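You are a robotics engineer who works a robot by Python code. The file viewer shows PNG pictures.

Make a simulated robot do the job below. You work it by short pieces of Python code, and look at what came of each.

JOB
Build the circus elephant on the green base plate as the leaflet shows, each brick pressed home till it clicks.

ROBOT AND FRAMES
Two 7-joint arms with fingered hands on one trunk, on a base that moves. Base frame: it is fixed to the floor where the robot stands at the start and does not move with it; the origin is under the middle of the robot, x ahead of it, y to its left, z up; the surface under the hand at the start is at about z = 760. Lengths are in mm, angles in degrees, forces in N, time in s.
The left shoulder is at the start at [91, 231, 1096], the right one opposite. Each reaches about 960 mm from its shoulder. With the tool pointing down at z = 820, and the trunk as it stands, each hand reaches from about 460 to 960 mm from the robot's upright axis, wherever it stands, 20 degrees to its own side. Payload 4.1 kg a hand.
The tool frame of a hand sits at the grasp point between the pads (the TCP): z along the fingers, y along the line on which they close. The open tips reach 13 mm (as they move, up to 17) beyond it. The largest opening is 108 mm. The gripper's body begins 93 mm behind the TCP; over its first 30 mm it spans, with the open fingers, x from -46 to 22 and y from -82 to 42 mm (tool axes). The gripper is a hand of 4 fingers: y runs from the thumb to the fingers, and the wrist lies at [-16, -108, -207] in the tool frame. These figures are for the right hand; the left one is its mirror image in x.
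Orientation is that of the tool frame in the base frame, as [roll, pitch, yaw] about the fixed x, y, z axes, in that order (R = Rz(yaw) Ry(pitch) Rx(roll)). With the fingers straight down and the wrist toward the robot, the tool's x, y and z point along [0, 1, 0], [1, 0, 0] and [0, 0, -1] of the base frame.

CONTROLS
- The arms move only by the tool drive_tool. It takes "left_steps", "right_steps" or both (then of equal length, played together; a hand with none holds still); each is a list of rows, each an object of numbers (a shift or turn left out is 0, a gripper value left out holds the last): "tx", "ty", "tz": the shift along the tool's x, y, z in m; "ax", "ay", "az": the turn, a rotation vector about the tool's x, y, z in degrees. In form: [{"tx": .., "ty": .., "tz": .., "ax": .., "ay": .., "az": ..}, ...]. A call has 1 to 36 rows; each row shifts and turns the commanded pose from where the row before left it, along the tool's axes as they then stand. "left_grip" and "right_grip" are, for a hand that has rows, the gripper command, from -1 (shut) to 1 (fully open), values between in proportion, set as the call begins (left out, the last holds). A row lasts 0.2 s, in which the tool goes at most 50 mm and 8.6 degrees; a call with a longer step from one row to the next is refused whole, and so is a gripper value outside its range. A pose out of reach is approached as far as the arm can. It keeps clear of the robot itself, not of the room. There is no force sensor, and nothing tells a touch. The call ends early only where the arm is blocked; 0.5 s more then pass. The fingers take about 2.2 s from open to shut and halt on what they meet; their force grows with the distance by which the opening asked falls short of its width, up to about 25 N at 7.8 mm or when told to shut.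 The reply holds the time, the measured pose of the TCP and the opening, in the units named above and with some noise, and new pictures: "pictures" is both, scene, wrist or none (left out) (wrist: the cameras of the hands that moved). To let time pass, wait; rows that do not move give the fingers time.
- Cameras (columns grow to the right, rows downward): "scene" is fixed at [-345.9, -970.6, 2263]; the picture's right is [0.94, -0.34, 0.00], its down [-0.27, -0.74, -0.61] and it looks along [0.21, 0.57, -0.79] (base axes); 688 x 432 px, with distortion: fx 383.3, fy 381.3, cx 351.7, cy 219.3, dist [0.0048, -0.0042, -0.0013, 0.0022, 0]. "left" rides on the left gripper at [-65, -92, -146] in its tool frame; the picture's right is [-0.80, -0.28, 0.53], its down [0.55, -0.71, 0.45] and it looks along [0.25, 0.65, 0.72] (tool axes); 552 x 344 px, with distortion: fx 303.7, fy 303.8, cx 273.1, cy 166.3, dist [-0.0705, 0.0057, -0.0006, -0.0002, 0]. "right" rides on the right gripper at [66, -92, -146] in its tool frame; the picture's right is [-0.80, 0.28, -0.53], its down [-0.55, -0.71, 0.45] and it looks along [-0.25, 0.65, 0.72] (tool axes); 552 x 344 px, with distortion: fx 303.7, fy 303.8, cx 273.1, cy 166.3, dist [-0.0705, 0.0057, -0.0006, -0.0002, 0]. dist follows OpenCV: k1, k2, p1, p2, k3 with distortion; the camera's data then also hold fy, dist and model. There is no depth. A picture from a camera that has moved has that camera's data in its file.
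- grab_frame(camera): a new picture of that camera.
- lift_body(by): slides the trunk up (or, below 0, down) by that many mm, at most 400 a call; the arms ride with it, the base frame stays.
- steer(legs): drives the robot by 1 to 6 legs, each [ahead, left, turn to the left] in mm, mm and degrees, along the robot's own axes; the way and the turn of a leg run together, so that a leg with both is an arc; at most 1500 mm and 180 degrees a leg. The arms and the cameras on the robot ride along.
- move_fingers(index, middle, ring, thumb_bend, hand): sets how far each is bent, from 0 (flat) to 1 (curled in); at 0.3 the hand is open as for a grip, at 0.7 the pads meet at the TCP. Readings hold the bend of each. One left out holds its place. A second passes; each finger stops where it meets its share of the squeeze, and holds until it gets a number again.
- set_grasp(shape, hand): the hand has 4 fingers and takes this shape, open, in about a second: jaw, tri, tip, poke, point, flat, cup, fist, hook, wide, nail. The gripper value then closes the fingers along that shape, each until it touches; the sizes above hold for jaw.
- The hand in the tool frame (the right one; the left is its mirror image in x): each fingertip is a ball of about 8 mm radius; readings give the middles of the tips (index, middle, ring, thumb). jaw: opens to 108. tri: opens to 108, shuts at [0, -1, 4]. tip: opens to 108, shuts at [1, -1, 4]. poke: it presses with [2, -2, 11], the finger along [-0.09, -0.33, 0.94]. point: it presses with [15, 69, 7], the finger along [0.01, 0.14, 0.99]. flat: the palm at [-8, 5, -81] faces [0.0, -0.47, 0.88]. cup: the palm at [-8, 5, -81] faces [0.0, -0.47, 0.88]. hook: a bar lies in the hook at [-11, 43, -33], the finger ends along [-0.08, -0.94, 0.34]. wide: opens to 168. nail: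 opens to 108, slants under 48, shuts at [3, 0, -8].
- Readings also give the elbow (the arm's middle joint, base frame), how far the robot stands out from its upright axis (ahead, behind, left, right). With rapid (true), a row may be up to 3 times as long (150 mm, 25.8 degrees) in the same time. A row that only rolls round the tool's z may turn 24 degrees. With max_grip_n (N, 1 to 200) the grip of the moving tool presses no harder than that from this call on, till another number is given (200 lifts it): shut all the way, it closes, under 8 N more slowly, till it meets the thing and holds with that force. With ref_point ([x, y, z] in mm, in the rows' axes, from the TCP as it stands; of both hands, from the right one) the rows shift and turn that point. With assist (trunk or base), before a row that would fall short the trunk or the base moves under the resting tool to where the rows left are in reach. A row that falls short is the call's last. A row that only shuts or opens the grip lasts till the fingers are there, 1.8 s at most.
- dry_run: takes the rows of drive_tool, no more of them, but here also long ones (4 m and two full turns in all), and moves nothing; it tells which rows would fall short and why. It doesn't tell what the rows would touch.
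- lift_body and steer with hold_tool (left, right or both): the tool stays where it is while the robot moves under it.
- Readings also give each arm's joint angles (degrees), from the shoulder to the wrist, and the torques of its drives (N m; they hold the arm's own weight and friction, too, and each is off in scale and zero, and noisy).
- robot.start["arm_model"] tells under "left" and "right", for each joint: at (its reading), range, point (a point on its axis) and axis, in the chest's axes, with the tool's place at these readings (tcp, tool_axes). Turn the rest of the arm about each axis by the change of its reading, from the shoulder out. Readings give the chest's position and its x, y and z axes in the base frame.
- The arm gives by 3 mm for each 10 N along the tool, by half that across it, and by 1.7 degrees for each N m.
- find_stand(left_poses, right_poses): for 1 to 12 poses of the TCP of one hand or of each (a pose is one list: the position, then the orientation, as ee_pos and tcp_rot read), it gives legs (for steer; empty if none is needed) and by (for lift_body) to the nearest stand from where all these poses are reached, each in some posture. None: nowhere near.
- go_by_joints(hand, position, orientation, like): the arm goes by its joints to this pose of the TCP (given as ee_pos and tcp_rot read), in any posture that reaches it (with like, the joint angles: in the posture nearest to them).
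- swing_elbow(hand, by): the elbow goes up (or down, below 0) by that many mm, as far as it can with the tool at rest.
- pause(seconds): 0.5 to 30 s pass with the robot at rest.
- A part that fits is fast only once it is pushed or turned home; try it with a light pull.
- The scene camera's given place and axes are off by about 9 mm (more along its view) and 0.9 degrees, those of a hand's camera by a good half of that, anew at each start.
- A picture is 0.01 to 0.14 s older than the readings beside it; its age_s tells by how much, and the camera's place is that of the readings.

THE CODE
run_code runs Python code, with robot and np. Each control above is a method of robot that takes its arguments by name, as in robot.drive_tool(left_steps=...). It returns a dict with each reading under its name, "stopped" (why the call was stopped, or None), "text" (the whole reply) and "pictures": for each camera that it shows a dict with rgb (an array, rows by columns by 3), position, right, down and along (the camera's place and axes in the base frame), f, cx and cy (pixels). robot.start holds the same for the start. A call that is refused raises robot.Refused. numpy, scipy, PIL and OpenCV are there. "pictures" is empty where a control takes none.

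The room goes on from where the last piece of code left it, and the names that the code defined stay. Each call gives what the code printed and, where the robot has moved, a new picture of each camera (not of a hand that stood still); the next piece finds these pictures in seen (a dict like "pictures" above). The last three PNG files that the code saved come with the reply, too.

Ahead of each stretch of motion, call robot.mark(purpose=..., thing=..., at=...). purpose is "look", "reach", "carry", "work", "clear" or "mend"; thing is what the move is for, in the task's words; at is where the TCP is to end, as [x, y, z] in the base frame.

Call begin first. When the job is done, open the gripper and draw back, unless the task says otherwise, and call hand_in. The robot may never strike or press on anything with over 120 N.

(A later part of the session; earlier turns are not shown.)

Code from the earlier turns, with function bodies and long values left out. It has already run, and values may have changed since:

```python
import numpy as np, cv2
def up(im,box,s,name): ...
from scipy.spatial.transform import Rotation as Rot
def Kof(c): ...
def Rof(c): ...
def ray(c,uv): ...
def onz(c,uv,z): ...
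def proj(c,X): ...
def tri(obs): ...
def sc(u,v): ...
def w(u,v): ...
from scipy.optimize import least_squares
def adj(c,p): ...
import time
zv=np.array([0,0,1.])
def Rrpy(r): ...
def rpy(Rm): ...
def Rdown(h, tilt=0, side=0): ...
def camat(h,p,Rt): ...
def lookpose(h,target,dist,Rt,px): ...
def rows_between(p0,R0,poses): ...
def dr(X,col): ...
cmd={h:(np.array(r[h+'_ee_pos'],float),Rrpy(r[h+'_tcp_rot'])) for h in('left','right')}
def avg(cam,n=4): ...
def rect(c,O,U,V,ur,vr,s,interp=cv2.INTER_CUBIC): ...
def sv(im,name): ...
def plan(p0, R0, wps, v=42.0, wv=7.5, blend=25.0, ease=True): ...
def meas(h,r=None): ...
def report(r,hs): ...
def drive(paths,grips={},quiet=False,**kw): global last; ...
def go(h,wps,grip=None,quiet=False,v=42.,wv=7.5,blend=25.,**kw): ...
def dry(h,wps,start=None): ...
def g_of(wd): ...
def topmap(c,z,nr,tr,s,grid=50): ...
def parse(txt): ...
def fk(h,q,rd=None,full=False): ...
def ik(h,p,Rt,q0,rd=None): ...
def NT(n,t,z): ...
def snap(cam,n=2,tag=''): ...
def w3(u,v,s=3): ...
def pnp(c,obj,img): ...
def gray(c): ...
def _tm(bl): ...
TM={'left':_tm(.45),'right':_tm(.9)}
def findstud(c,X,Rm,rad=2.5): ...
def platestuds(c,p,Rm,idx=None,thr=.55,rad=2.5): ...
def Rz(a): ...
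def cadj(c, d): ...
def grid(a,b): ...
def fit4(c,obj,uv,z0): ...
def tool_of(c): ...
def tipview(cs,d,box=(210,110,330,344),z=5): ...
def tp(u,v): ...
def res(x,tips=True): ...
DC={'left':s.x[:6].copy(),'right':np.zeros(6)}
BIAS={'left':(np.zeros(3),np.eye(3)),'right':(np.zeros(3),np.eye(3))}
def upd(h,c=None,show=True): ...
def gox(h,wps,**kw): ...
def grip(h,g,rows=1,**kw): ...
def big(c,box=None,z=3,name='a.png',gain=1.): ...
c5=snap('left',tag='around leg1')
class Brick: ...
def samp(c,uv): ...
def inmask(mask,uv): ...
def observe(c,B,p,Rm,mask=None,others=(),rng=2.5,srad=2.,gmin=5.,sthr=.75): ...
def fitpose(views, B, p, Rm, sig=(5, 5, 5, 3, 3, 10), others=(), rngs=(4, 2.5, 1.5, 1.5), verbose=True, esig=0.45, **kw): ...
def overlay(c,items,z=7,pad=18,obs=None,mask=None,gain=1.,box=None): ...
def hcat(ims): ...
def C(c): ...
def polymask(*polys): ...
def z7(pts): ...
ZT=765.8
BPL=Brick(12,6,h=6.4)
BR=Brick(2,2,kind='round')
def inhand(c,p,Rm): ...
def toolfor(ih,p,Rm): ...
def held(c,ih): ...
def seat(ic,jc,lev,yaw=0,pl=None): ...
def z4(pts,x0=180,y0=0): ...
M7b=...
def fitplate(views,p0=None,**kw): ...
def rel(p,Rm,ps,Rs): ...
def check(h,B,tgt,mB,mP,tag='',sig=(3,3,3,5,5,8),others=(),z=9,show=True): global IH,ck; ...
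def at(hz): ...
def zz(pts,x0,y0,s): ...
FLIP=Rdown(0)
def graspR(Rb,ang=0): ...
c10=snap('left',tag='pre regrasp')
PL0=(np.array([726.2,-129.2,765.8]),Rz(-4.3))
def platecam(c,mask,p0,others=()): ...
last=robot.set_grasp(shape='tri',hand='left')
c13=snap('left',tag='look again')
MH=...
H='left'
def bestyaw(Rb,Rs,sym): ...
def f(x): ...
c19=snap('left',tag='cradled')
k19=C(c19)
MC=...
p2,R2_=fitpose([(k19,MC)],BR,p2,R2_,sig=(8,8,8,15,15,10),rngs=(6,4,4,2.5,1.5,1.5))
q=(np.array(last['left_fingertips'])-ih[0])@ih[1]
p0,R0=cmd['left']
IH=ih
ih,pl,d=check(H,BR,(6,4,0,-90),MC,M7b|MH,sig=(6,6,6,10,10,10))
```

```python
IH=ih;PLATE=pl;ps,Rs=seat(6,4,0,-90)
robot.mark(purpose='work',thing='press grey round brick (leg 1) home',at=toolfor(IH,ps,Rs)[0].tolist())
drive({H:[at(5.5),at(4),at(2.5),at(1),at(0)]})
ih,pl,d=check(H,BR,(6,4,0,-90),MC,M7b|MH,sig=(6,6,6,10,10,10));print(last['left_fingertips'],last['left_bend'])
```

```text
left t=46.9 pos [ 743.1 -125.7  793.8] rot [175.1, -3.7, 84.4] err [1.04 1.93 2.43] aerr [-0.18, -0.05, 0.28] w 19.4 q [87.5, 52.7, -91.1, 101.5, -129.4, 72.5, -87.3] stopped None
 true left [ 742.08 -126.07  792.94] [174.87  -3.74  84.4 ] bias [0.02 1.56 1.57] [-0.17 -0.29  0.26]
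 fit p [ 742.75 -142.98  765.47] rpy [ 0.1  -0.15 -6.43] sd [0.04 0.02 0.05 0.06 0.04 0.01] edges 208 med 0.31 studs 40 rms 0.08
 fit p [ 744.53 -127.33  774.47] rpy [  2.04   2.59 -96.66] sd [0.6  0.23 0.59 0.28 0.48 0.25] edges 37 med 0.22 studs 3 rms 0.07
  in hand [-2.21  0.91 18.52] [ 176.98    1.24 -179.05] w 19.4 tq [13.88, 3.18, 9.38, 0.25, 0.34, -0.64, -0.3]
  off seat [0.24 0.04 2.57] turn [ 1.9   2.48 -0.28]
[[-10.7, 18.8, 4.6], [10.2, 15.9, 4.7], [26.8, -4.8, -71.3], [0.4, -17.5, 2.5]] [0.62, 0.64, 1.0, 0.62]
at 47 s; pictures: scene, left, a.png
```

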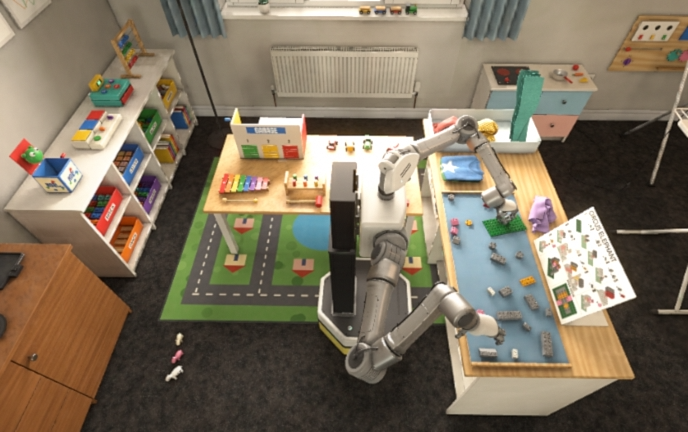

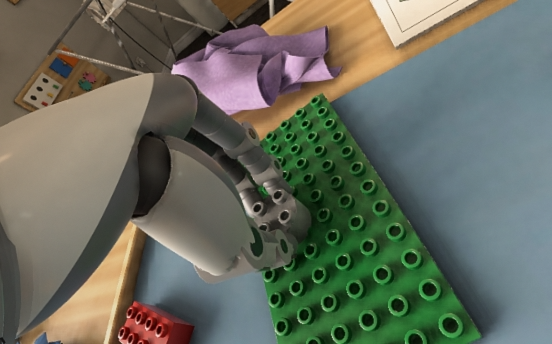

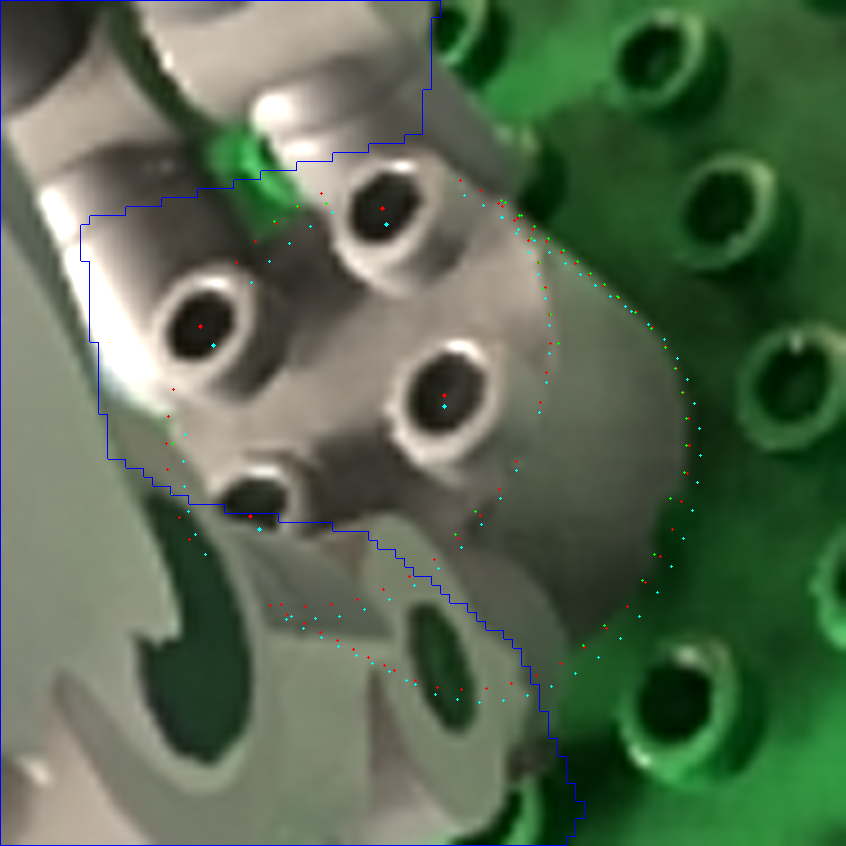

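```python
drive({H:[at(-1.2),at(-2.4),at(-3.5)]})
IH=ih
ih,pl,d=check(H,BR,(6,4,0,-90),MC,M7b|MH,sig=(6,6,6,10,10,10));print(last['left_fingertips'],last['left_bend'])
```

```text
left t=48.0 pos [ 741.8 -126.4  789.5] rot [175.3, -4.6, 83.7] err [0.05 1.   2.81] aerr [0.12, 0.01, 0.04] w 19.7 q [87.4, 52.2, -91.5, 101.0, -129.3, 72.4, -88.3] stopped None
 true left [ 743.06 -125.08  789.72] [175.29  -4.76  83.73] bias [1.31 2.32 3.03] [ 0.28 -0.02  0.07]
 fit p [ 743.98 -143.51  766.69] rpy [ 0.04  0.   -6.42] sd [0.04 0.02 0.05 0.06 0.04 0.01] edges 212 med 0.30 studs 41 rms 0.09
 fit p [ 745.11 -128.09  775.92] rpy [ -1.06   7.12 -96.58] sd [0.48 0.19 0.45 0.27 0.41 0.24] edges 32 med 0.19 studs 4 rms 0.07
  in hand [-3.9   1.24 13.67] [ 174.25   -2.33 -179.5 ] w 19.7 tq [12.63, 1.79, 8.48, -1.19, 0.57, -1.12, -0.26]
  off seat [ 0.54 -0.6   2.82] turn [-1.05  7.08 -0.1 ]
[[-10.2, 19.0, 4.7], [9.8, 12.1, 3.7], [26.8, -4.8, -71.3], [-0.3, -16.3, 1.9]] [0.61, 0.67, 1.0, 0.62]
at 48 s; pictures: scene, left, a.png
```

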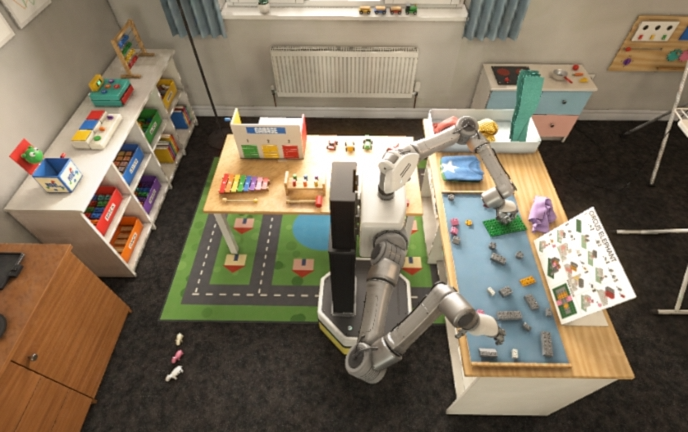

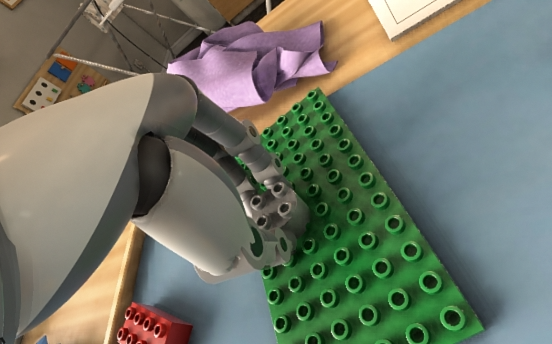

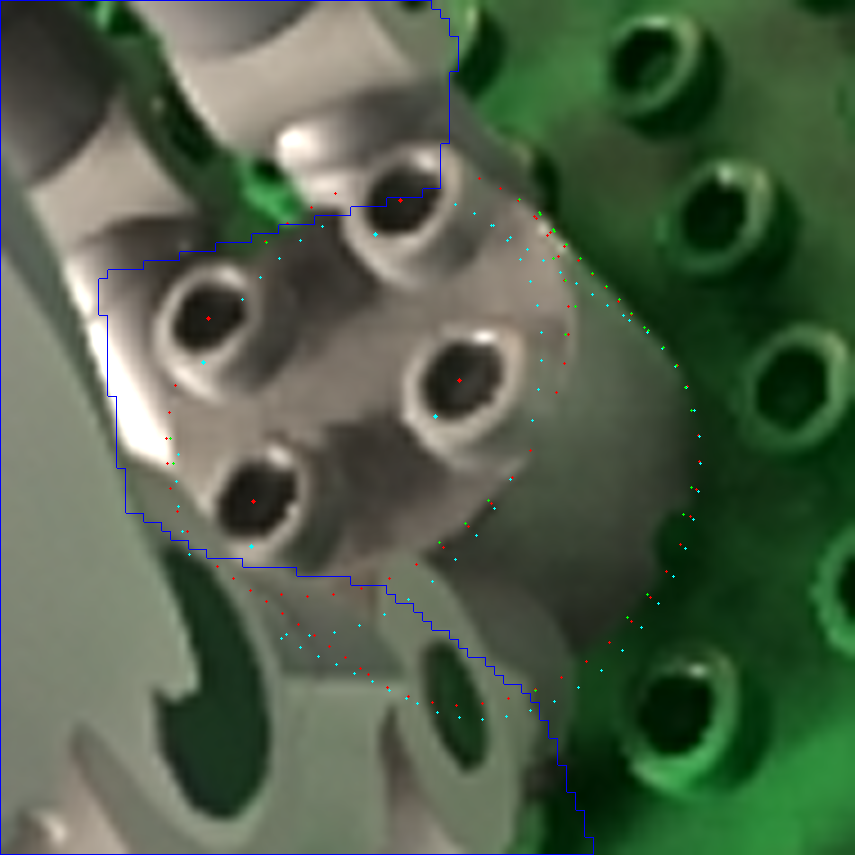

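```python
PLATE=pl;ps,Rs=seat(6,4,0,0)
p0,R0=cmd[H]
drive({H:[(p0+zv*2,R0),(p0+zv*3,R0),(p0+zv*3,R0)]},{H:g_of(38)},quiet=True)
BIAS[H]=(np.array([0.5,2,0.8]),BIAS[H][1])
Rp=Rs@FLIP;FT=np.array([0,27,4.])
pp=ps+zv*(23.2+3+8+3)-Rp@FT
gox(H,[(p0+zv*24+BIAS[H][0],Rp),(pp+zv*2,Rp),(pp,Rp)],v=14,blend=5)
c=snap(H,tag='pre press');upd(H,c);k=C(c);print(last['left_fingertips'])
big(c,(200,110,400,310),5)
```

```text
left t=50.6 pos [ 718.9 -124.5  812.2] rot [179.7, 0.0, 83.5] err [ 0.46  2.1  -1.3 ] aerr [0.21, -0.31, -0.01] w 39.0 q [87.9, 56.4, -88.6, 104.5, -123.0, 70.5, -89.2] stopped None
 true left [ 718.47 -123.41  813.86] [179.61  -0.03  83.64] bias [0.03 3.19 0.36] [ 0.23 -0.41  0.13]
[[-8.9, 27.0, 4.0], [9.1, 27.6, 3.7], [27.0, -7.9, -60.6], [1.7, -28.4, 2.7]]
at 51 s; pictures: scene, left, a.png
```

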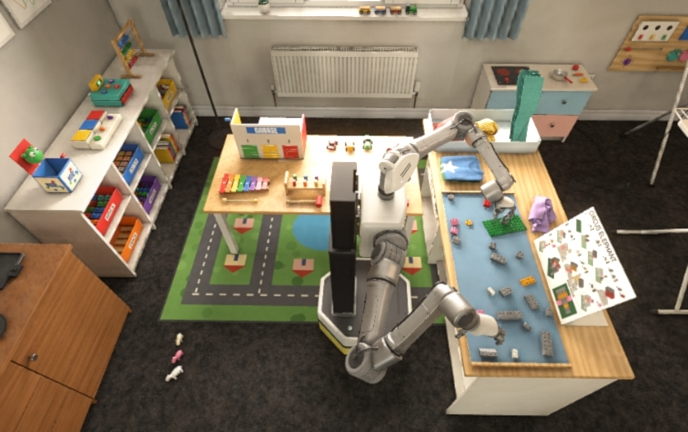

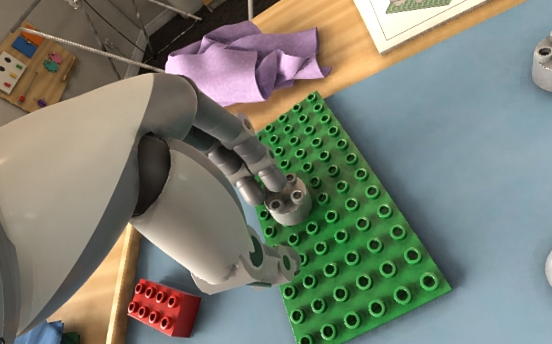

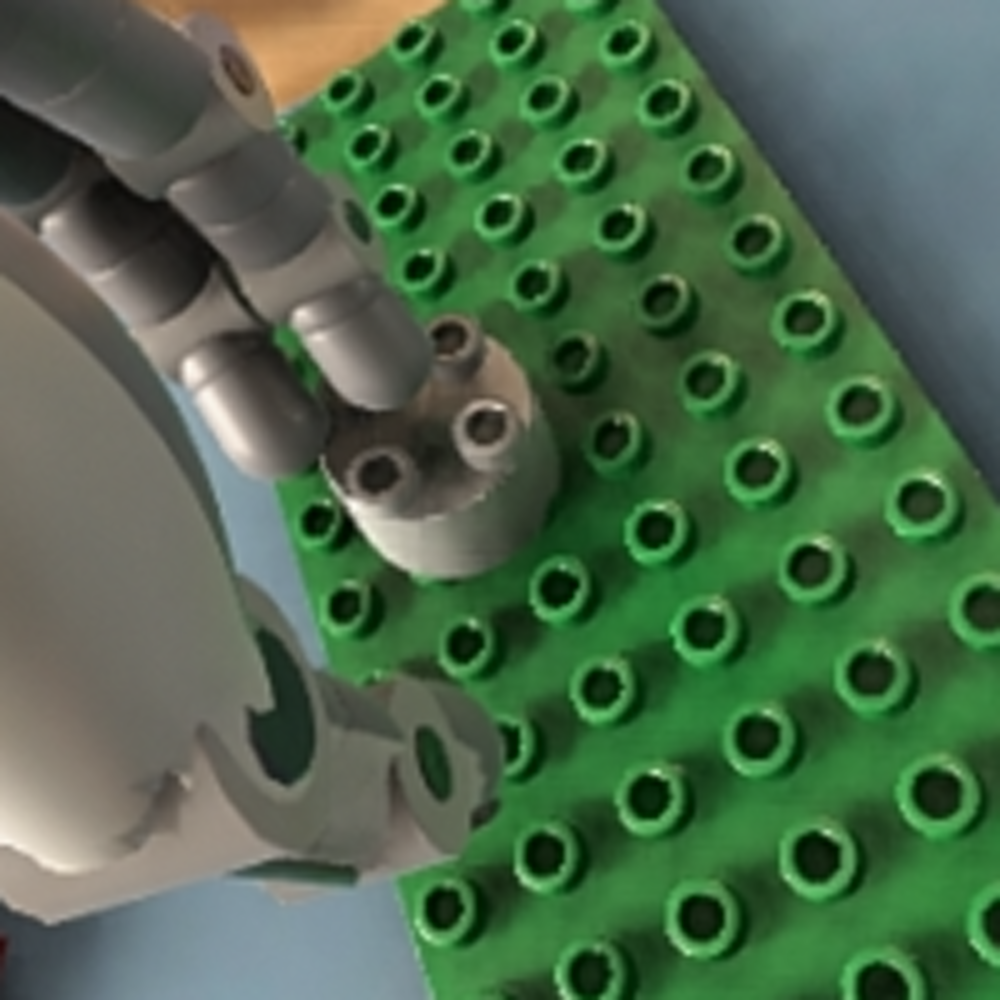

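```python
def handspheres(c):
    h=c['name'];ft=np.array(c['rd'][h+'_fingertips'],float);sx=1 if h=='left' else -1;S_=[]
    def chain(pts):
        for (a,ra),(b,rb) in zip(pts[:-1],pts[1:]):
            for t in np.linspace(0,1,5): S_.append(np.r_[np.array(a)*(1-t)+np.array(b)*t,ra*(1-t)+rb*t])
    for f in ft[:3]:
        if f[2]<-30: continue
        y=f[1];chain([(f,8.5),(f+[0,2+(30-y)*.08,-12],9),(f+[0,3+(30-y)*.12,-22],12),([f[0],42+(y-30)*.45,-55],13.5),([f[0],36,-90],17)])
    f=ft[3]
    if f[2]>-30:
        y=-f[1];chain([(f+[0,1,0],9.5),(f+[0,0,-17],13),(f+[1*sx,-3+(y-30)*.15,-30],12),([f[0]+1*sx,-36-(y-30)*.6,-46],17),([4*sx,-42-(y-30)*.25,-85],27),([6*sx,-40,-110],32)])
    S_=np.array(S_);pt,Rt=c['tool'] if 'tool' in c else tool_of(c)
    return S_[:,:3]@Rt.T+pt,S_[:,3]
def handhides(c,W,mg=0.):
    Cs,rs=handspheres(c);e=c['position'];d=W-e;Ln=np.linalg.norm(d,axis=1);d=d/Ln[:,None];v=Cs-e
    t=d@v.T;dist=np.sqrt(np.maximum((v*v).sum(1)[None]-t*t,0))
    return ((dist<rs[None]+mg)&(t<Ln[:,None]+1)).any(1)
def C(c):
    gray(c);samp(c,np.zeros((1,1,2)));k=cadj(c,DC[c['name']]);k['tool']=tool_of(c);return k
def PALM(h):
    m=polymask([(0,110),(150,68),(200,73),(202,130),(175,140),(205,165),(228,200),(200,260),(0,344)])
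    return m if h=='left' else m[:,::-1].copy()
PALMS={h:PALM(h) for h in('left','right')}
_obs0=observe
def observe(c,B,p,Rm,mask=None,others=(),rng=2.5,srad=2.,gmin=4.,sthr=.75):
    m=PALMS[c['name']] if mask is None else (mask|PALMS[c['name']])
    eo,so=_obs0(c,B,p,Rm,m,others,rng,srad,gmin,sthr)
    for cc in [c]+c.get('also',[]):
        cc=dict(cc,position=c['position'])
        if eo is not None and len(eo[0]):
            ok=~handhides(cc,eo[0]@Rm.T+p,0.5);eo=tuple(x[ok] for x in eo)
        if len(so[0]):
            ok=~handhides(cc,so[0]@Rm.T+p,1.5);so=(so[0][ok],so[1][ok])
    return eo,so
def showmask(c,z=3,box=(140,60,340,344)):
    k=C(c);im=np.clip(big(c,box,z,None),0,255).astype(np.uint8).copy()
    uu,vv=np.meshgrid(np.arange(box[0],box[2]),np.arange(box[1],box[3]));W=k['position']+ray(k,np.c_[uu.ravel(),vv.ravel()])*400
    m=handhides(k,W).reshape(uu.shape)|PALMS[c['name']][box[1]:box[3],box[0]:box[2]]
    cs,_=cv2.findContours(cv2.resize(m.astype(np.uint8),None,fx=z,fy=z,interpolation=cv2.INTER_NEAREST),cv2.RETR_LIST,cv2.CHAIN_APPROX_NONE);cv2.drawContours(im,cs,-1,(255,0,0),1);return im
sv(hcat([showmask(x) for x in(c13,c,c19)])[:,:1800],'b.png')
k=C(c);pl=fitplate([(k,None)],others=[(BR,*seat(6,4,0))])
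ph,Rh=fitpose([(k,None)],BR,seat(6,4,0,pl=pl)[0]+zv*2.5,seat(6,4,0,pl=pl)[1],sig=(4,4,4,8,8,8));rel(ph,Rh,*seat(6,4,0,pl=pl))
sv(overlay(k,[(BR,ph,Rh),(BR,*seat(6,4,0,pl=pl))],z=10,obs=fitpose.obs[0]),'a.png')
```

```text
fit p [ 742.05 -143.35  766.16] rpy [-0.01 -0.1  -6.28] sd [0.04 0.02 0.06 0.07 0.04 0.01] edges 293 med 0.26 studs 50 rms 0.07
 fit p [ 743.23 -128.45  776.7 ] rpy [ 0.76  1.95 -6.26] sd [1.03 0.41 1.74 0.93 1.01 8.  ] edges 43 med 0.27 studs 0 rms 0.00
  off seat [-0.44 -1.06  4.14] turn [0.77 2.06 0.01]
at 51 s; pictures: b.png, a.png
```

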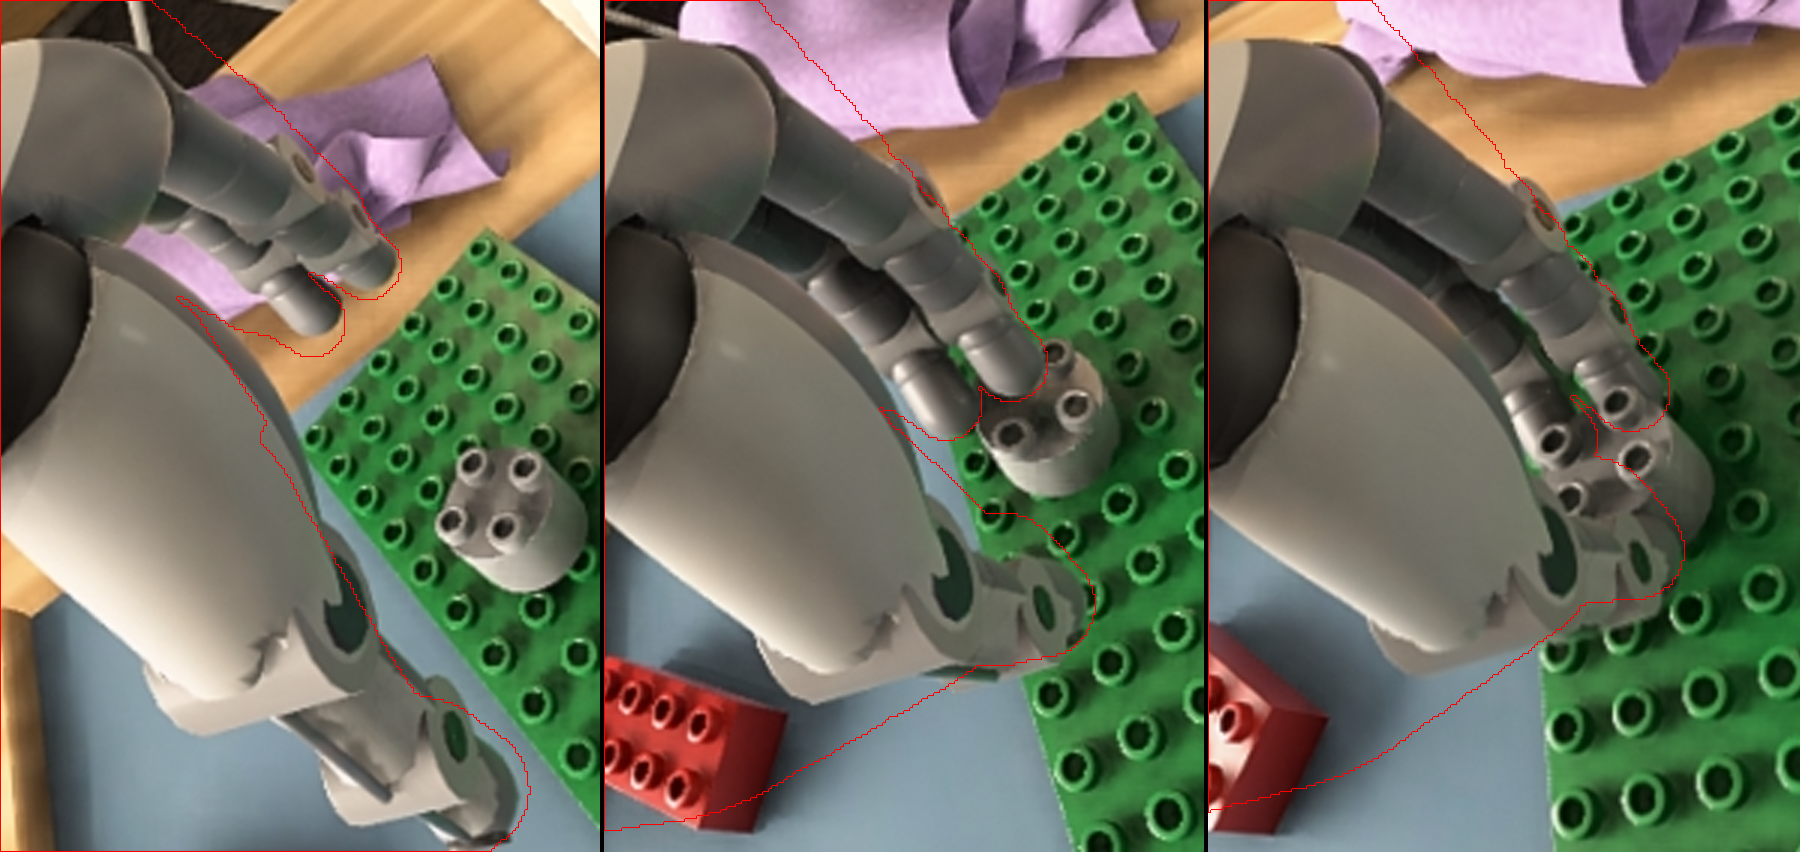

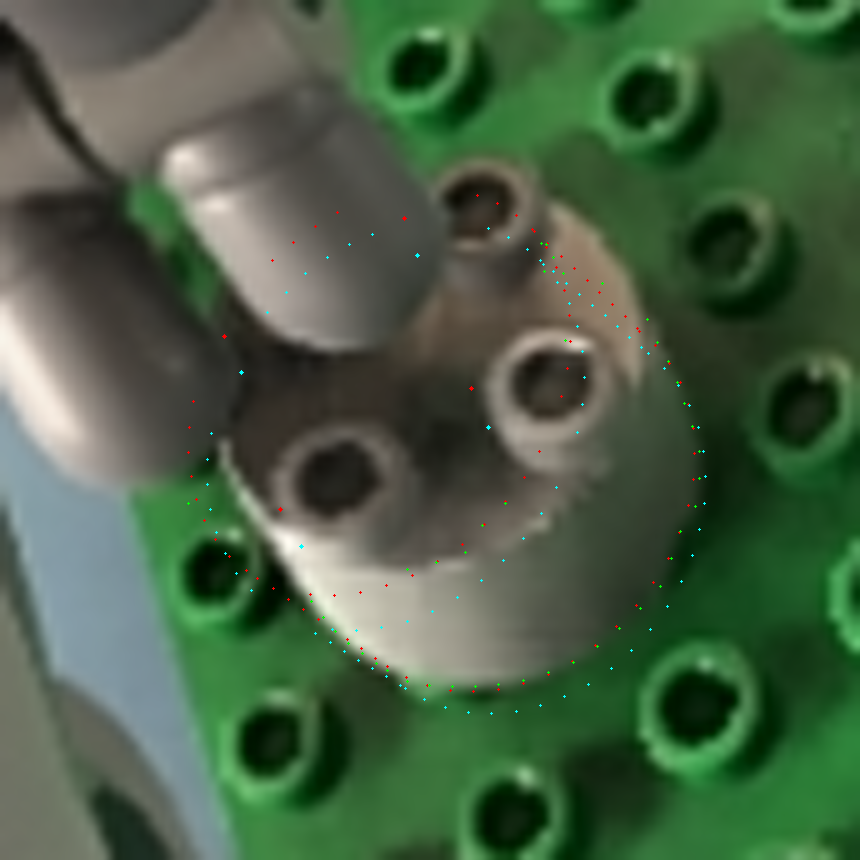

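```python
def fitwide(views,B,p,Rm,sig=(6,6,5,12,12,10),others=(),srad=6.,verbose=True,rngs=(4,4,2.5,1.5,1.5),sthr=.72):
    # first pull the model onto the studs found in a wide window, then refine
    so=[observe(c,B,p,Rm,m,others,2.,srad=srad,sthr=sthr)[1] for c,m in views];ctr=np.array([0,0,0.])
    if sum(len(s_[0]) for s_ in so):
        def pose(x): return p+x[:3],Rot.from_rotvec(np.radians(x[3:])).as_matrix()@Rm
        def f(x):
            pn,Rn=pose(x);r=np.concatenate([(proj(c,s_[0]@Rn.T+pn)-s_[1]).ravel() for (c,m),s_ in zip(views,so) if len(s_[0])])
            return np.r_[r/.25,x/np.array(sig)*2]
        x=least_squares(f,np.zeros(6),loss='soft_l1').x;p,Rm=pose(x)
    return fitpose(views,B,p,Rm,sig=sig,others=others,rngs=rngs,verbose=verbose)
ph,Rh=fitwide([(k,None)],BR,seat(6,4,0,pl=pl)[0]+zv*2.5,seat(6,4,0,pl=pl)[1]);rel(ph,Rh,*seat(6,4,0,pl=pl))
sv(overlay(k,[(BR,ph,Rh),(BR,*seat(6,4,0,pl=pl))],z=10,obs=fitpose.obs[0]),'a.png')
pt,Rt=tool_of(c);print((np.array(last['left_fingertips'])@Rt.T+pt-ph)@Rh)
```

```text
fit p [ 743.88 -127.48  776.8 ] rpy [15.14 -1.76 -6.82] sd [0.43 0.2  0.69 0.31 0.5  0.4 ] edges 60 med 0.15 studs 2 rms 0.09
  off seat [ 0.1  -0.03  4.24] turn [15.14 -1.71 -0.32]
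[[  2.4    1.28  34.03]
 [  2.86  18.74  29.62]
 [-31.25  52.71  87.91]
 [-53.04  11.77  33.92]]
at 51 s; pictures: a.png
```

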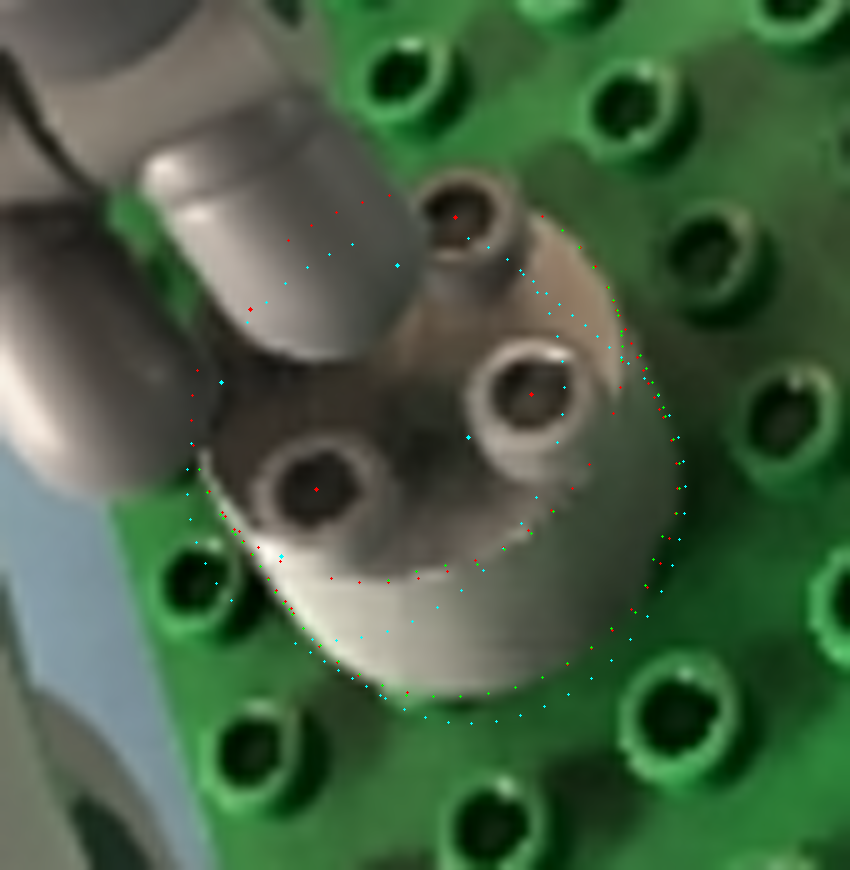

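```python
PLATE=pl;ps,Rs=seat(6,4,0,0);Rp=Rs@FLIP;FT=np.array([0.1,27.3,3.9])
def fp(dx,dy,hz):
    p=ps+Rs@np.array([dx,dy,hz])-Rp@FT;return p-BIAS[H][0],BIAS[H][1].T@Rp
drive({H:[fp(0,-2.5,38),fp(0,-3.5,36.5),fp(0,-3,35),fp(0,-2,33.5),fp(0,-1,32),fp(0,0,31)]})
def check2(h,B,tgt,guess,others=(),z=9,show=True,sig=(4,4,4,10,10,6),tag=''):
    global ck
    c=snap(h,tag=tag);upd(h,c);k=C(c);ck=k
    pl=fitplate([(k,None)],others=[(B,*seat(*tgt))]+list(others))
    p,Rm=seat(*tgt,pl=pl)
    ph,Rh=fitwide([(k,None)],B,p+Rm@np.array(guess[:3],float),Rm@Rot.from_rotvec(np.radians(guess[3:])).as_matrix(),sig=sig,others=others,srad=5)
    d=rel(ph,Rh,p,Rm);pt,Rt=tool_of(c)
    print('  tips on seat',((np.array(last[h+'_fingertips'])@Rt.T+pt-p)@Rm).round(1).tolist(),'tips',last[h+'_fingertips'],'tq',last[h+'_joint torques'])
    if show: sv(overlay(k,[(B,ph,Rh),(B,p,Rm)],z=z,obs=fitpose.obs[0],gain=1.2),'a.png')
    return pl,d
pl,d=check2(H,BR,(6,4,0,0),(0,0,3,5,0,0))
```

```text
left t=52.1 pos [ 716.8 -127.1  809.4] rot [-179.7, 0.3, 83.5] err [0.25 0.63 2.35] aerr [-0.02, 0.03, -0.09] w 39.5 q [87.5, 56.0, -88.6, 104.2, -123.0, 70.2, -89.0] stopped None
 true left [ 716.31 -126.96  809.15] [-179.91    0.26   83.61] bias [-0.24  0.77  2.1 ] [-0.01 -0.19  0.03]
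 fit p [ 742.   -144.93  766.4 ] rpy [-0.03 -0.13 -6.32] sd [0.04 0.02 0.06 0.07 0.04 0.01] edges 291 med 0.24 studs 48 rms 0.07
 fit p [ 743.04 -129.35  776.65] rpy [ 6.46  0.44 -8.81] sd [0.72 0.3  1.18 0.49 0.78 0.83] edges 52 med 0.12 studs 1 rms 0.01
  off seat [-0.66 -0.4   3.86] turn [ 6.5   0.43 -2.52]
  tips on seat [[-0.4, -9.9, 32.4], [-1.0, 7.8, 32.8], [-35.1, 26.3, 96.9], [-55.8, 0.7, 33.8]] tips [[-8.9, 27.0, 4.0], [8.8, 26.4, 3.5], [27.0, -7.9, -60.6], [1.7, -28.4, 2.7]] tq [13.56, 2.75, 8.71, -0.92, 0.31, -0.58, -0.19]
at 52 s; pictures: scene, left, a.png
```

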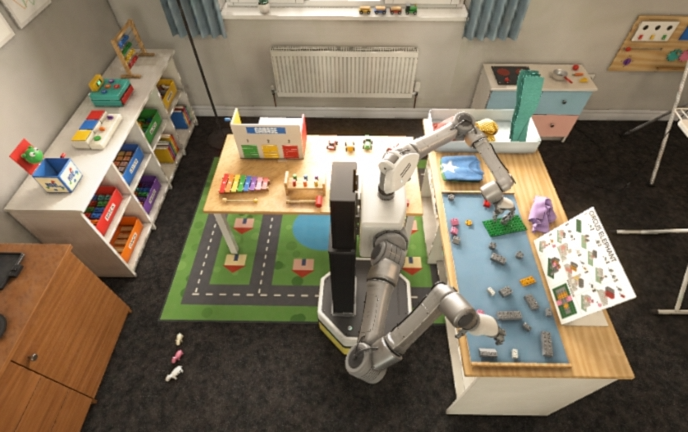

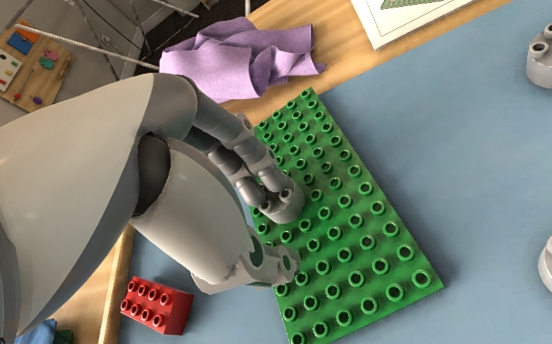

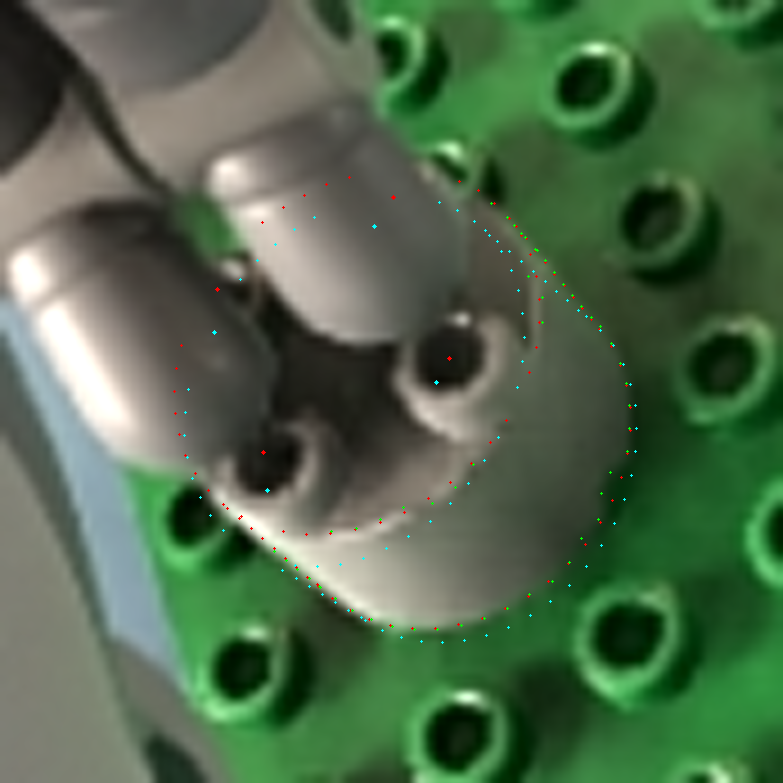

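```python
drive({H:[fp(0,1,29.5),fp(0,1.5,28),fp(0,2,26.5),fp(0,2,25.5)]})
PLATE=pl
pl,d=check2(H,BR,(6,4,0,0),(0,0,2,2,0,0))
```

```text
left t=53.2 pos [ 717.1 -121.3  804.3] rot [179.5, -0.1, 83.6] err [0.05 2.03 4.49] aerr [0.06, -0.59, -0.09] w 38.9 q [87.1, 56.2, -89.0, 104.6, -124.3, 70.3, -88.6] stopped None
 true left [ 718.95 -121.29  805.32] [179.38  -0.11  83.56] bias [1.9  2.03 5.5 ] [ 0.06 -0.71 -0.13]
 fit p [ 742.91 -144.78  766.68] rpy [-0.06 -0.05 -6.37] sd [0.03 0.02 0.05 0.06 0.03 0.01] edges 296 med 0.33 studs 52 rms 0.09
 fit p [ 743.27 -129.79  776.07] rpy [-0.33 -1.52 -5.34] sd [0.66 0.24 1.08 0.52 0.76 0.74] edges 52 med 0.12 studs 1 rms 0.02
  off seat [-1.3  -1.08  3.  ] turn [-0.26 -1.48  1.03]
  tips on seat [[-1.9, -4.5, 28.7], [0.1, 13.4, 29.1], [-34.9, 31.5, 92.9], [-54.8, 6.4, 29.3]] tips [[-9.1, 24.5, 3.8], [8.8, 26.4, 3.5], [27.0, -7.9, -60.6], [1.7, -28.4, 2.7]] tq [11.11, 2.19, 6.52, -0.69, 0.64, -0.59, -0.32]
at 53 s; pictures: scene, left, a.png
```

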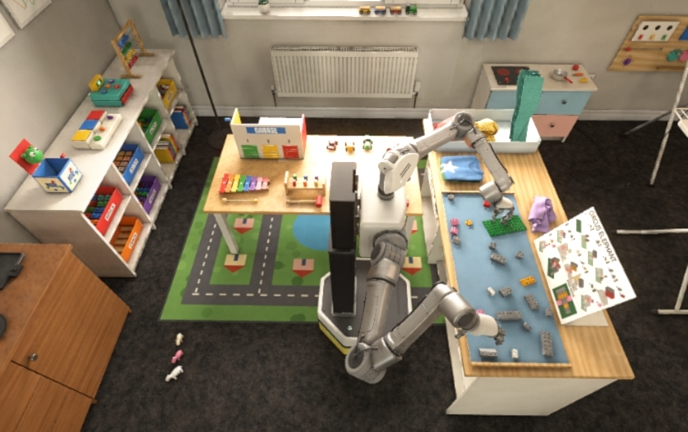

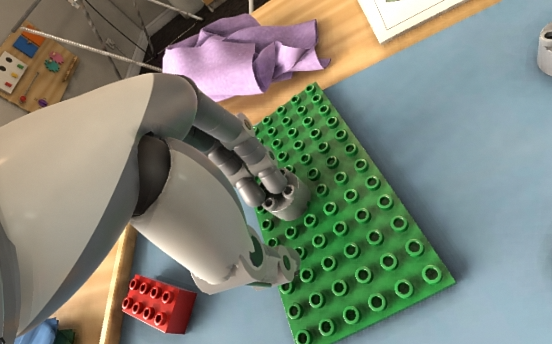

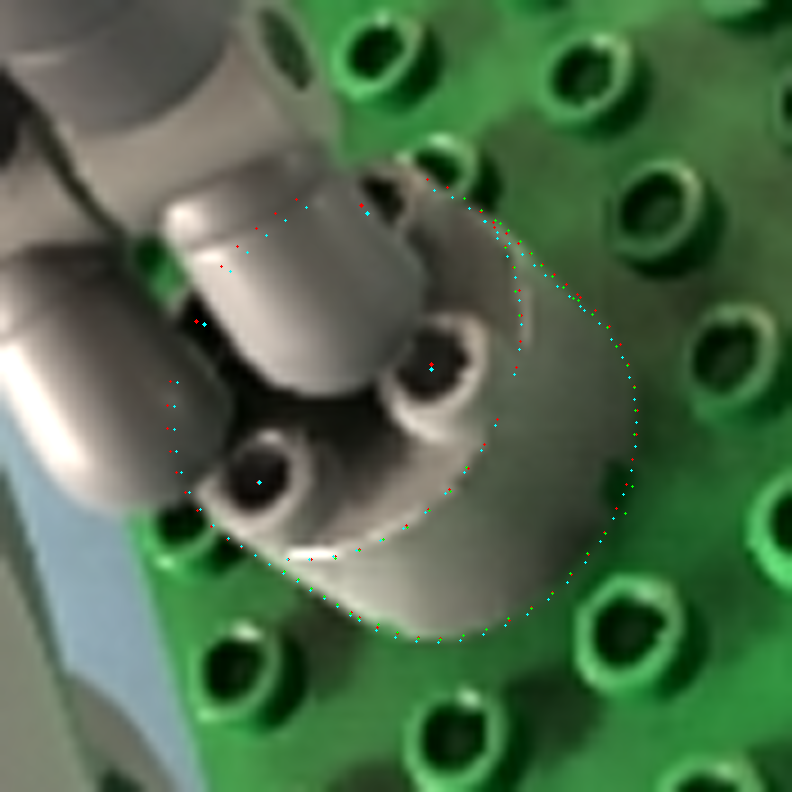

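```python
drive({H:[fp(0,0.5,24.5),fp(0,-0.5,23),fp(0,-1,22.3)]})
PLATE=pl
pl,d=check2(H,BR,(6,4,0,0),(0,0,0,0,0,0),show=False)
robot.mark(purpose='clear',thing='grey round brick (leg 1)',at=(fp(0,0,60)[0]).tolist())
drive({H:[fp(0,-1,28),fp(0,-1,40),fp(-3,-4,58),fp(-5,-8,66)]})
BR=Brick(2,2,kind='round',gap=0.05)
pl,d=check2(H,BR,(6,4,0,0),(0,0,0,0,0,0))
```

```text
left t=54.4 pos [ 717.3 -122.6  803.5] rot [179.3, 0.0, 84.2] err [ 2.71  4.97 10.29] aerr [0.01, -1.31, 0.36] w 36.9 q [87.0, 55.7, -88.9, 104.3, -124.7, 70.6, -87.8] stopped None
 true left [ 717.63 -122.07  805.  ] [179.18   0.02  84.26] bias [ 3.04  5.49 11.79] [-0.03 -1.43  0.42]
 fit p [ 742.16 -144.03  766.58] rpy [ 0.08 -0.   -6.27] sd [0.03 0.02 0.05 0.06 0.03 0.01] edges 291 med 0.26 studs 52 rms 0.10
 fit p [ 743.08 -128.86  774.95] rpy [-0.62 -1.62 -6.27] sd [0.75 0.28 1.21 0.65 0.73 6.  ] edges 52 med 0.10 studs 0 rms 0.00
  off seat [-0.74 -0.8   1.94] turn [-0.7  -1.61 -0.  ]
  tips on seat [[-2.8, -5.1, 28.0], [-1.5, 13.7, 28.0], [-35.8, 30.2, 92.4], [-55.2, 4.6, 28.9]] tips [[-8.5, 23.8, 4.3], [10.3, 25.3, 4.3], [27.0, -7.9, -60.6], [1.7, -28.4, 2.7]] tq [7.35, -3.1, 4.88, 0.94, 1.51, -3.4, -0.26]
left t=55.7 pos [ 707.6 -134.8  831.3] rot [-178.7, 0.0, 83.3] err [-0.03  2.62  0.69] aerr [0.14, -0.03, -0.0] w 39.2 q [89.5, 55.9, -87.4, 104.4, -119.5, 72.2, -90.7] stopped None
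 true left [ 706.89 -134.24  831.28] [-178.88   -0.05   83.28] bias [-0.74  3.18  0.67] [ 0.16 -0.22 -0.02]
 fit p [ 743.13 -144.88  766.73] rpy [-0.11 -0.04 -6.58] sd [0.33 0.24 1.16 0.3  0.29 0.19] edges 198 med 0.33 studs 0 rms 0.00
 fit p [ 746.78 -127.73  767.95] rpy [-3.08  9.68 -5.08] sd [0.93 0.42 1.29 0.65 1.18 1.42] edges 34 med 0.20 studs 1 rms 0.01
  off seat [ 1.67  1.45 -5.16] turn [-3.09  9.68  1.76]
  tips on seat [[-10.1, -19.6, 53.4], [-10.1, -0.8, 53.3], [-43.8, 17.2, 119.0], [-65.6, -7.9, 56.1]] tips [[-9.8, 27.2, 4.2], [9.0, 27.1, 4.4], [27.0, -7.9, -60.6], [1.7, -28.4, 2.7]] tq [14.27, 3.24, 10.52, -1.53, 0.17, -0.51, -0.2]
at 56 s; pictures: scene, left, a.png
```

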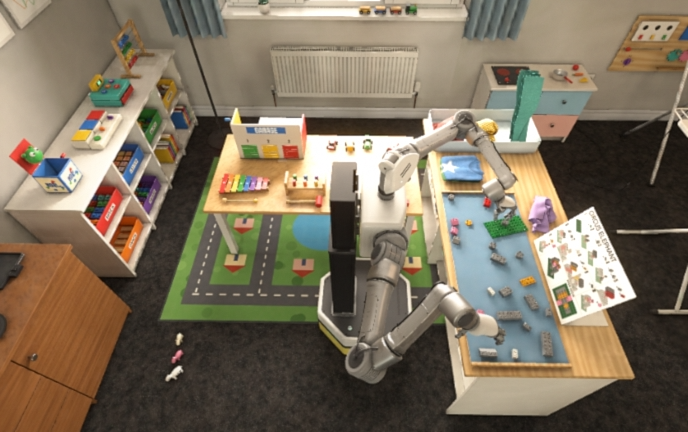

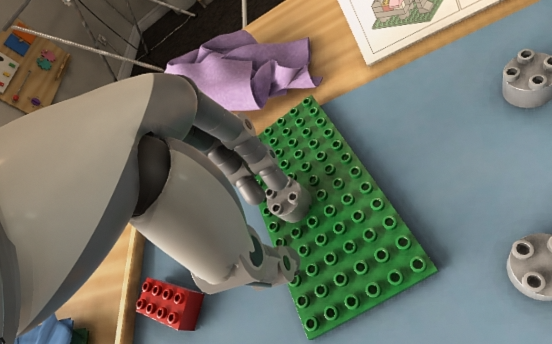

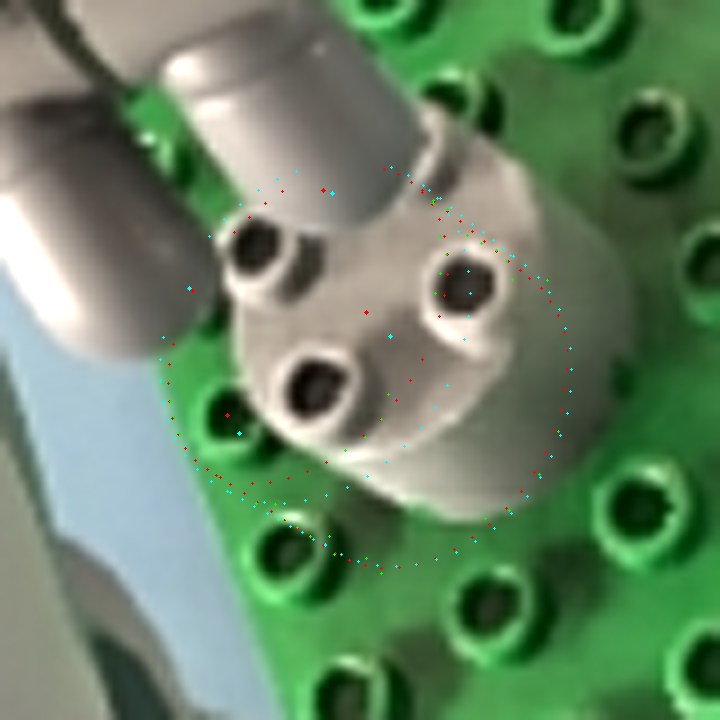

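```python
def findplate(k,p0=None,others=(),span=26,verbose=True):
    p,Rm=p0 or PLATE;p=np.array([p[0],p[1],ZT]);yaw0=rpy(Rm)[2]
    if 'gm' not in k:
        a=k['rgb'].astype(np.float32);k['gm']=((a[...,1]>1.12*a[...,0])&(a[...,1]>1.25*a[...,2])).astype(np.float32)
        g=gray(k);k['bm']=((a[...,2]>1.1*a[...,0])&(a[...,2]>.95*a[...,1])).astype(np.float32)
    best=[]
    xs=np.arange(-96-span-6,96+span+6.1,1.);ys=np.arange(-48-span-6,48+span+6.1,1.);uu,vv=np.meshgrid(xs,ys)
    tx,ty=np.meshgrid(np.arange(-102,102.1,1.),np.arange(-54,54.1,1.));ins=((abs(tx)<=96)&(abs(ty)<=48)).astype(np.float32)
    rr=np.hypot((tx%16)-8,(ty%16)-8);ts=(np.where(rr<2.8,-1,0)+np.where((rr>3.2)&(rr<4.7),.65,0)).astype(np.float32)*ins
    for dy in np.arange(-6,6.1,1.):
        Rm=Rz(yaw0+dy);X=p+uu[...,None]*Rm[:,0]+vv[...,None]*Rm[:,1]
        def rm(im,z):
            m=proj(k,(X+zv*z).reshape(-1,3)).reshape(*uu.shape,2).astype(np.float32);return cv2.remap(im,m[...,0],m[...,1],cv2.INTER_LINEAR)
        G=rm(k['gm'],6.4);Bm=rm(k['bm'],6.4);D=rm(gray(k),10.4);D=(D-cv2.GaussianBlur(D,(0,0),4))/(cv2.GaussianBlur(D,(0,0),4)+10)*G
        s_=cv2.matchTemplate(G-Bm,ins,cv2.TM_CCORR)+6*cv2.matchTemplate(D,ts,cv2.TM_CCORR)
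        j,i=np.unravel_index(s_.argmax(),s_.shape);best.append((s_.max(),p+Rm@[i-span,j-span,0],Rm))
    _,p,Rm=max(best,key=lambda t:t[0])
    oth=[(B,*seat(*t,pl=(p,Rm))) for B,t in BUILT]+list(others)
    return fitpose([(k,None)],BPL,p,Rm,sig=(3,3,3,.3,.3,2),rngs=(2.5,1.5),esig=2.,others=oth,verbose=verbose)
BUILT=[(BR,(6,4,0,0))]
t0=time.time();pl=findplate(ck);print(time.time()-t0)
ph,Rh=fitpose([(ck,None)],BR,*seat(6,4,0,pl=pl),sig=(4,4,4,8,8,8));rel(ph,Rh,*seat(6,4,0,pl=pl));ob=fitpose.obs[0]
ph,Rh=fitpose([(ck,None)],BR,*seat(6,4,0,pl=pl),sig=(.15,.15,4,2,2,1));rel(ph,Rh,*seat(6,4,0,pl=pl))
sv(overlay(ck,[(BR,ph,Rh),(BR,*seat(6,4,0,pl=pl))],z=10,obs=ob),'a.png');PLATE=pl
print('plate moved',pl[0]-PL0[0])
```

```text
fit p [ 743.15 -152.13  766.19] rpy [ 0.01 -0.08 -4.85] sd [0.04 0.02 0.07 0.07 0.04 0.02] edges 329 med 0.25 studs 52 rms 0.07
1.3106210231781006
 fit p [ 745.71 -136.01  771.3 ] rpy [-0.17 -0.79 -4.98] sd [0.5  0.21 0.79 0.38 0.57 0.46] edges 59 med 0.09 studs 2 rms 0.04
  off seat [ 1.2   0.28 -1.3 ] turn [-0.18 -0.72 -0.13]
 fit p [ 744.76 -136.35  772.75] rpy [-0.15 -0.91 -4.86] sd [0.14 0.08 0.33 0.37 0.56 0.42] edges 59 med 0.15 studs 2 rms 0.06
  off seat [ 0.28 -0.14  0.15] turn [-0.16 -0.83 -0.01]
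plate moved [ 16.95 -22.93   0.39]
at 56 s; pictures: a.png
```

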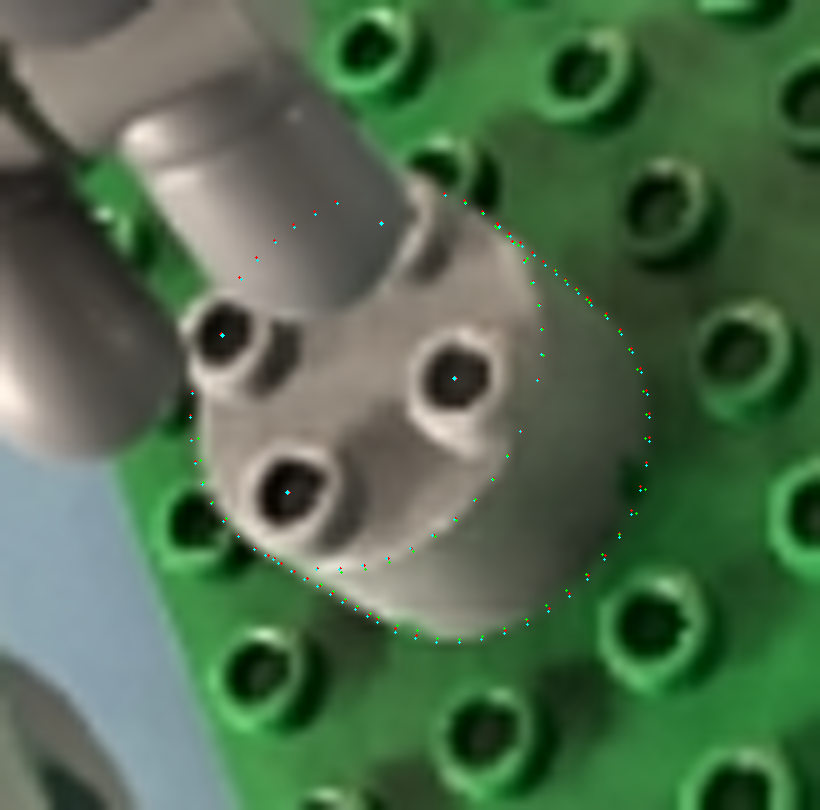

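```python
BR=Brick(2,2,kind='round',gap=0.15);BUILT=[(BR,(6,4,0,0))]
def locate(k,B,xy,yaws,span=14,z=None,verbose=True,others=()):
    # coarse search of the stud pattern on the mat, then a fit
    z=ZT if z is None else z
    xs=np.arange(-span-56,span+56.1,.5);uu,vv=np.meshgrid(xs,xs);X=np.array([xy[0],xy[1],z+B.h+B.sh])+uu[...,None]*[1,0,0]+vv[...,None]*[0,1,0]
    m=proj(k,X.reshape(-1,3)).reshape(*uu.shape,2).astype(np.float32);D=cv2.remap(gray(k),m[...,0],m[...,1],cv2.INTER_LINEAR,borderMode=cv2.BORDER_REPLICATE)
    t,mk=[x[1::3,1::3].copy() for x in TM[k['name']]];t=t-mk*t.sum()/mk.sum();t/=np.linalg.norm(t)
    a=cv2.filter2D(D,-1,t);s1=cv2.filter2D(D,-1,mk);s2=cv2.filter2D(D*D,-1,mk);sc_=np.maximum(a/np.sqrt(np.maximum(s2-s1*s1/mk.sum(),0)+mk.sum()*25),0)**2
    sc_=cv2.GaussianBlur(sc_,(0,0),1.2);n=int(span*2);c0=len(xs)//2;best=[]
    for y in yaws:
        o=np.round((B.studs@Rz(y).T)[:,:2]*2).astype(int);s_=sum(sc_[c0+j-n:c0+j+n+1,c0+i-n:c0+i+n+1] for i,j in o)/len(o)
        j,i=np.unravel_index(s_.argmax(),s_.shape);best.append((s_.max(),xy[0]+(i-n)/2,xy[1]+(j-n)/2,y))
    q,x,y,yaw=max(best)
    if verbose: print(' coarse',round(float(q),2),x,y,yaw)
    return fitpose([(k,None)],B,np.array([x,y,z]),Rz(yaw),sig=(3,3,.7,.2,.2,4),rngs=(3,2,1.5),verbose=verbose,others=others)
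OBJ={}
OBJ['leg9']=locate(C(c13),BR,NT(775,-55,0),np.arange(-45,45,3))
OBJ['leg8']=locate(C(c10),BR,NT(657,-5,0),np.arange(-45,45,3))
OBJ['leg1']=locate(C(c5),BR,NT(503,297,0),np.arange(-45,45,3))
sv(hcat([overlay(C(c_),[(BR,*OBJ[n])],z=4) for c_,n in((c13,'leg9'),(c10,'leg8'),(c5,'leg1'))]),'a.png')
```

```text
coarse 0.58 703.0280074852881 -319.39242562456695 12
 fit p [ 703.46 -320.7   764.79] rpy [-0.11  0.08 12.38] sd [0.15 0.35 0.39 0.17 0.16 0.23] edges 71 med 0.28 studs 4 rms 0.08
 coarse 0.41 616.3193540363266 -235.91019251712126 -27
 fit p [ 616.33 -236.01  765.38] rpy [ -0.38   0.02 -28.27] sd [0.05 0.15 0.44 0.17 0.18 0.17] edges 31 med 0.34 studs 3 rms 0.07
 coarse 0.58 578.5103761098627 98.02903073550428 24
 fit p [578.51  98.03 765.8 ] rpy [ 0.  0. 24.] sd [3.  3.  0.7 0.2 0.2 4. ] edges 0 med 0.00 studs 0 rms 0.00
at 56 s; pictures: a.png
```

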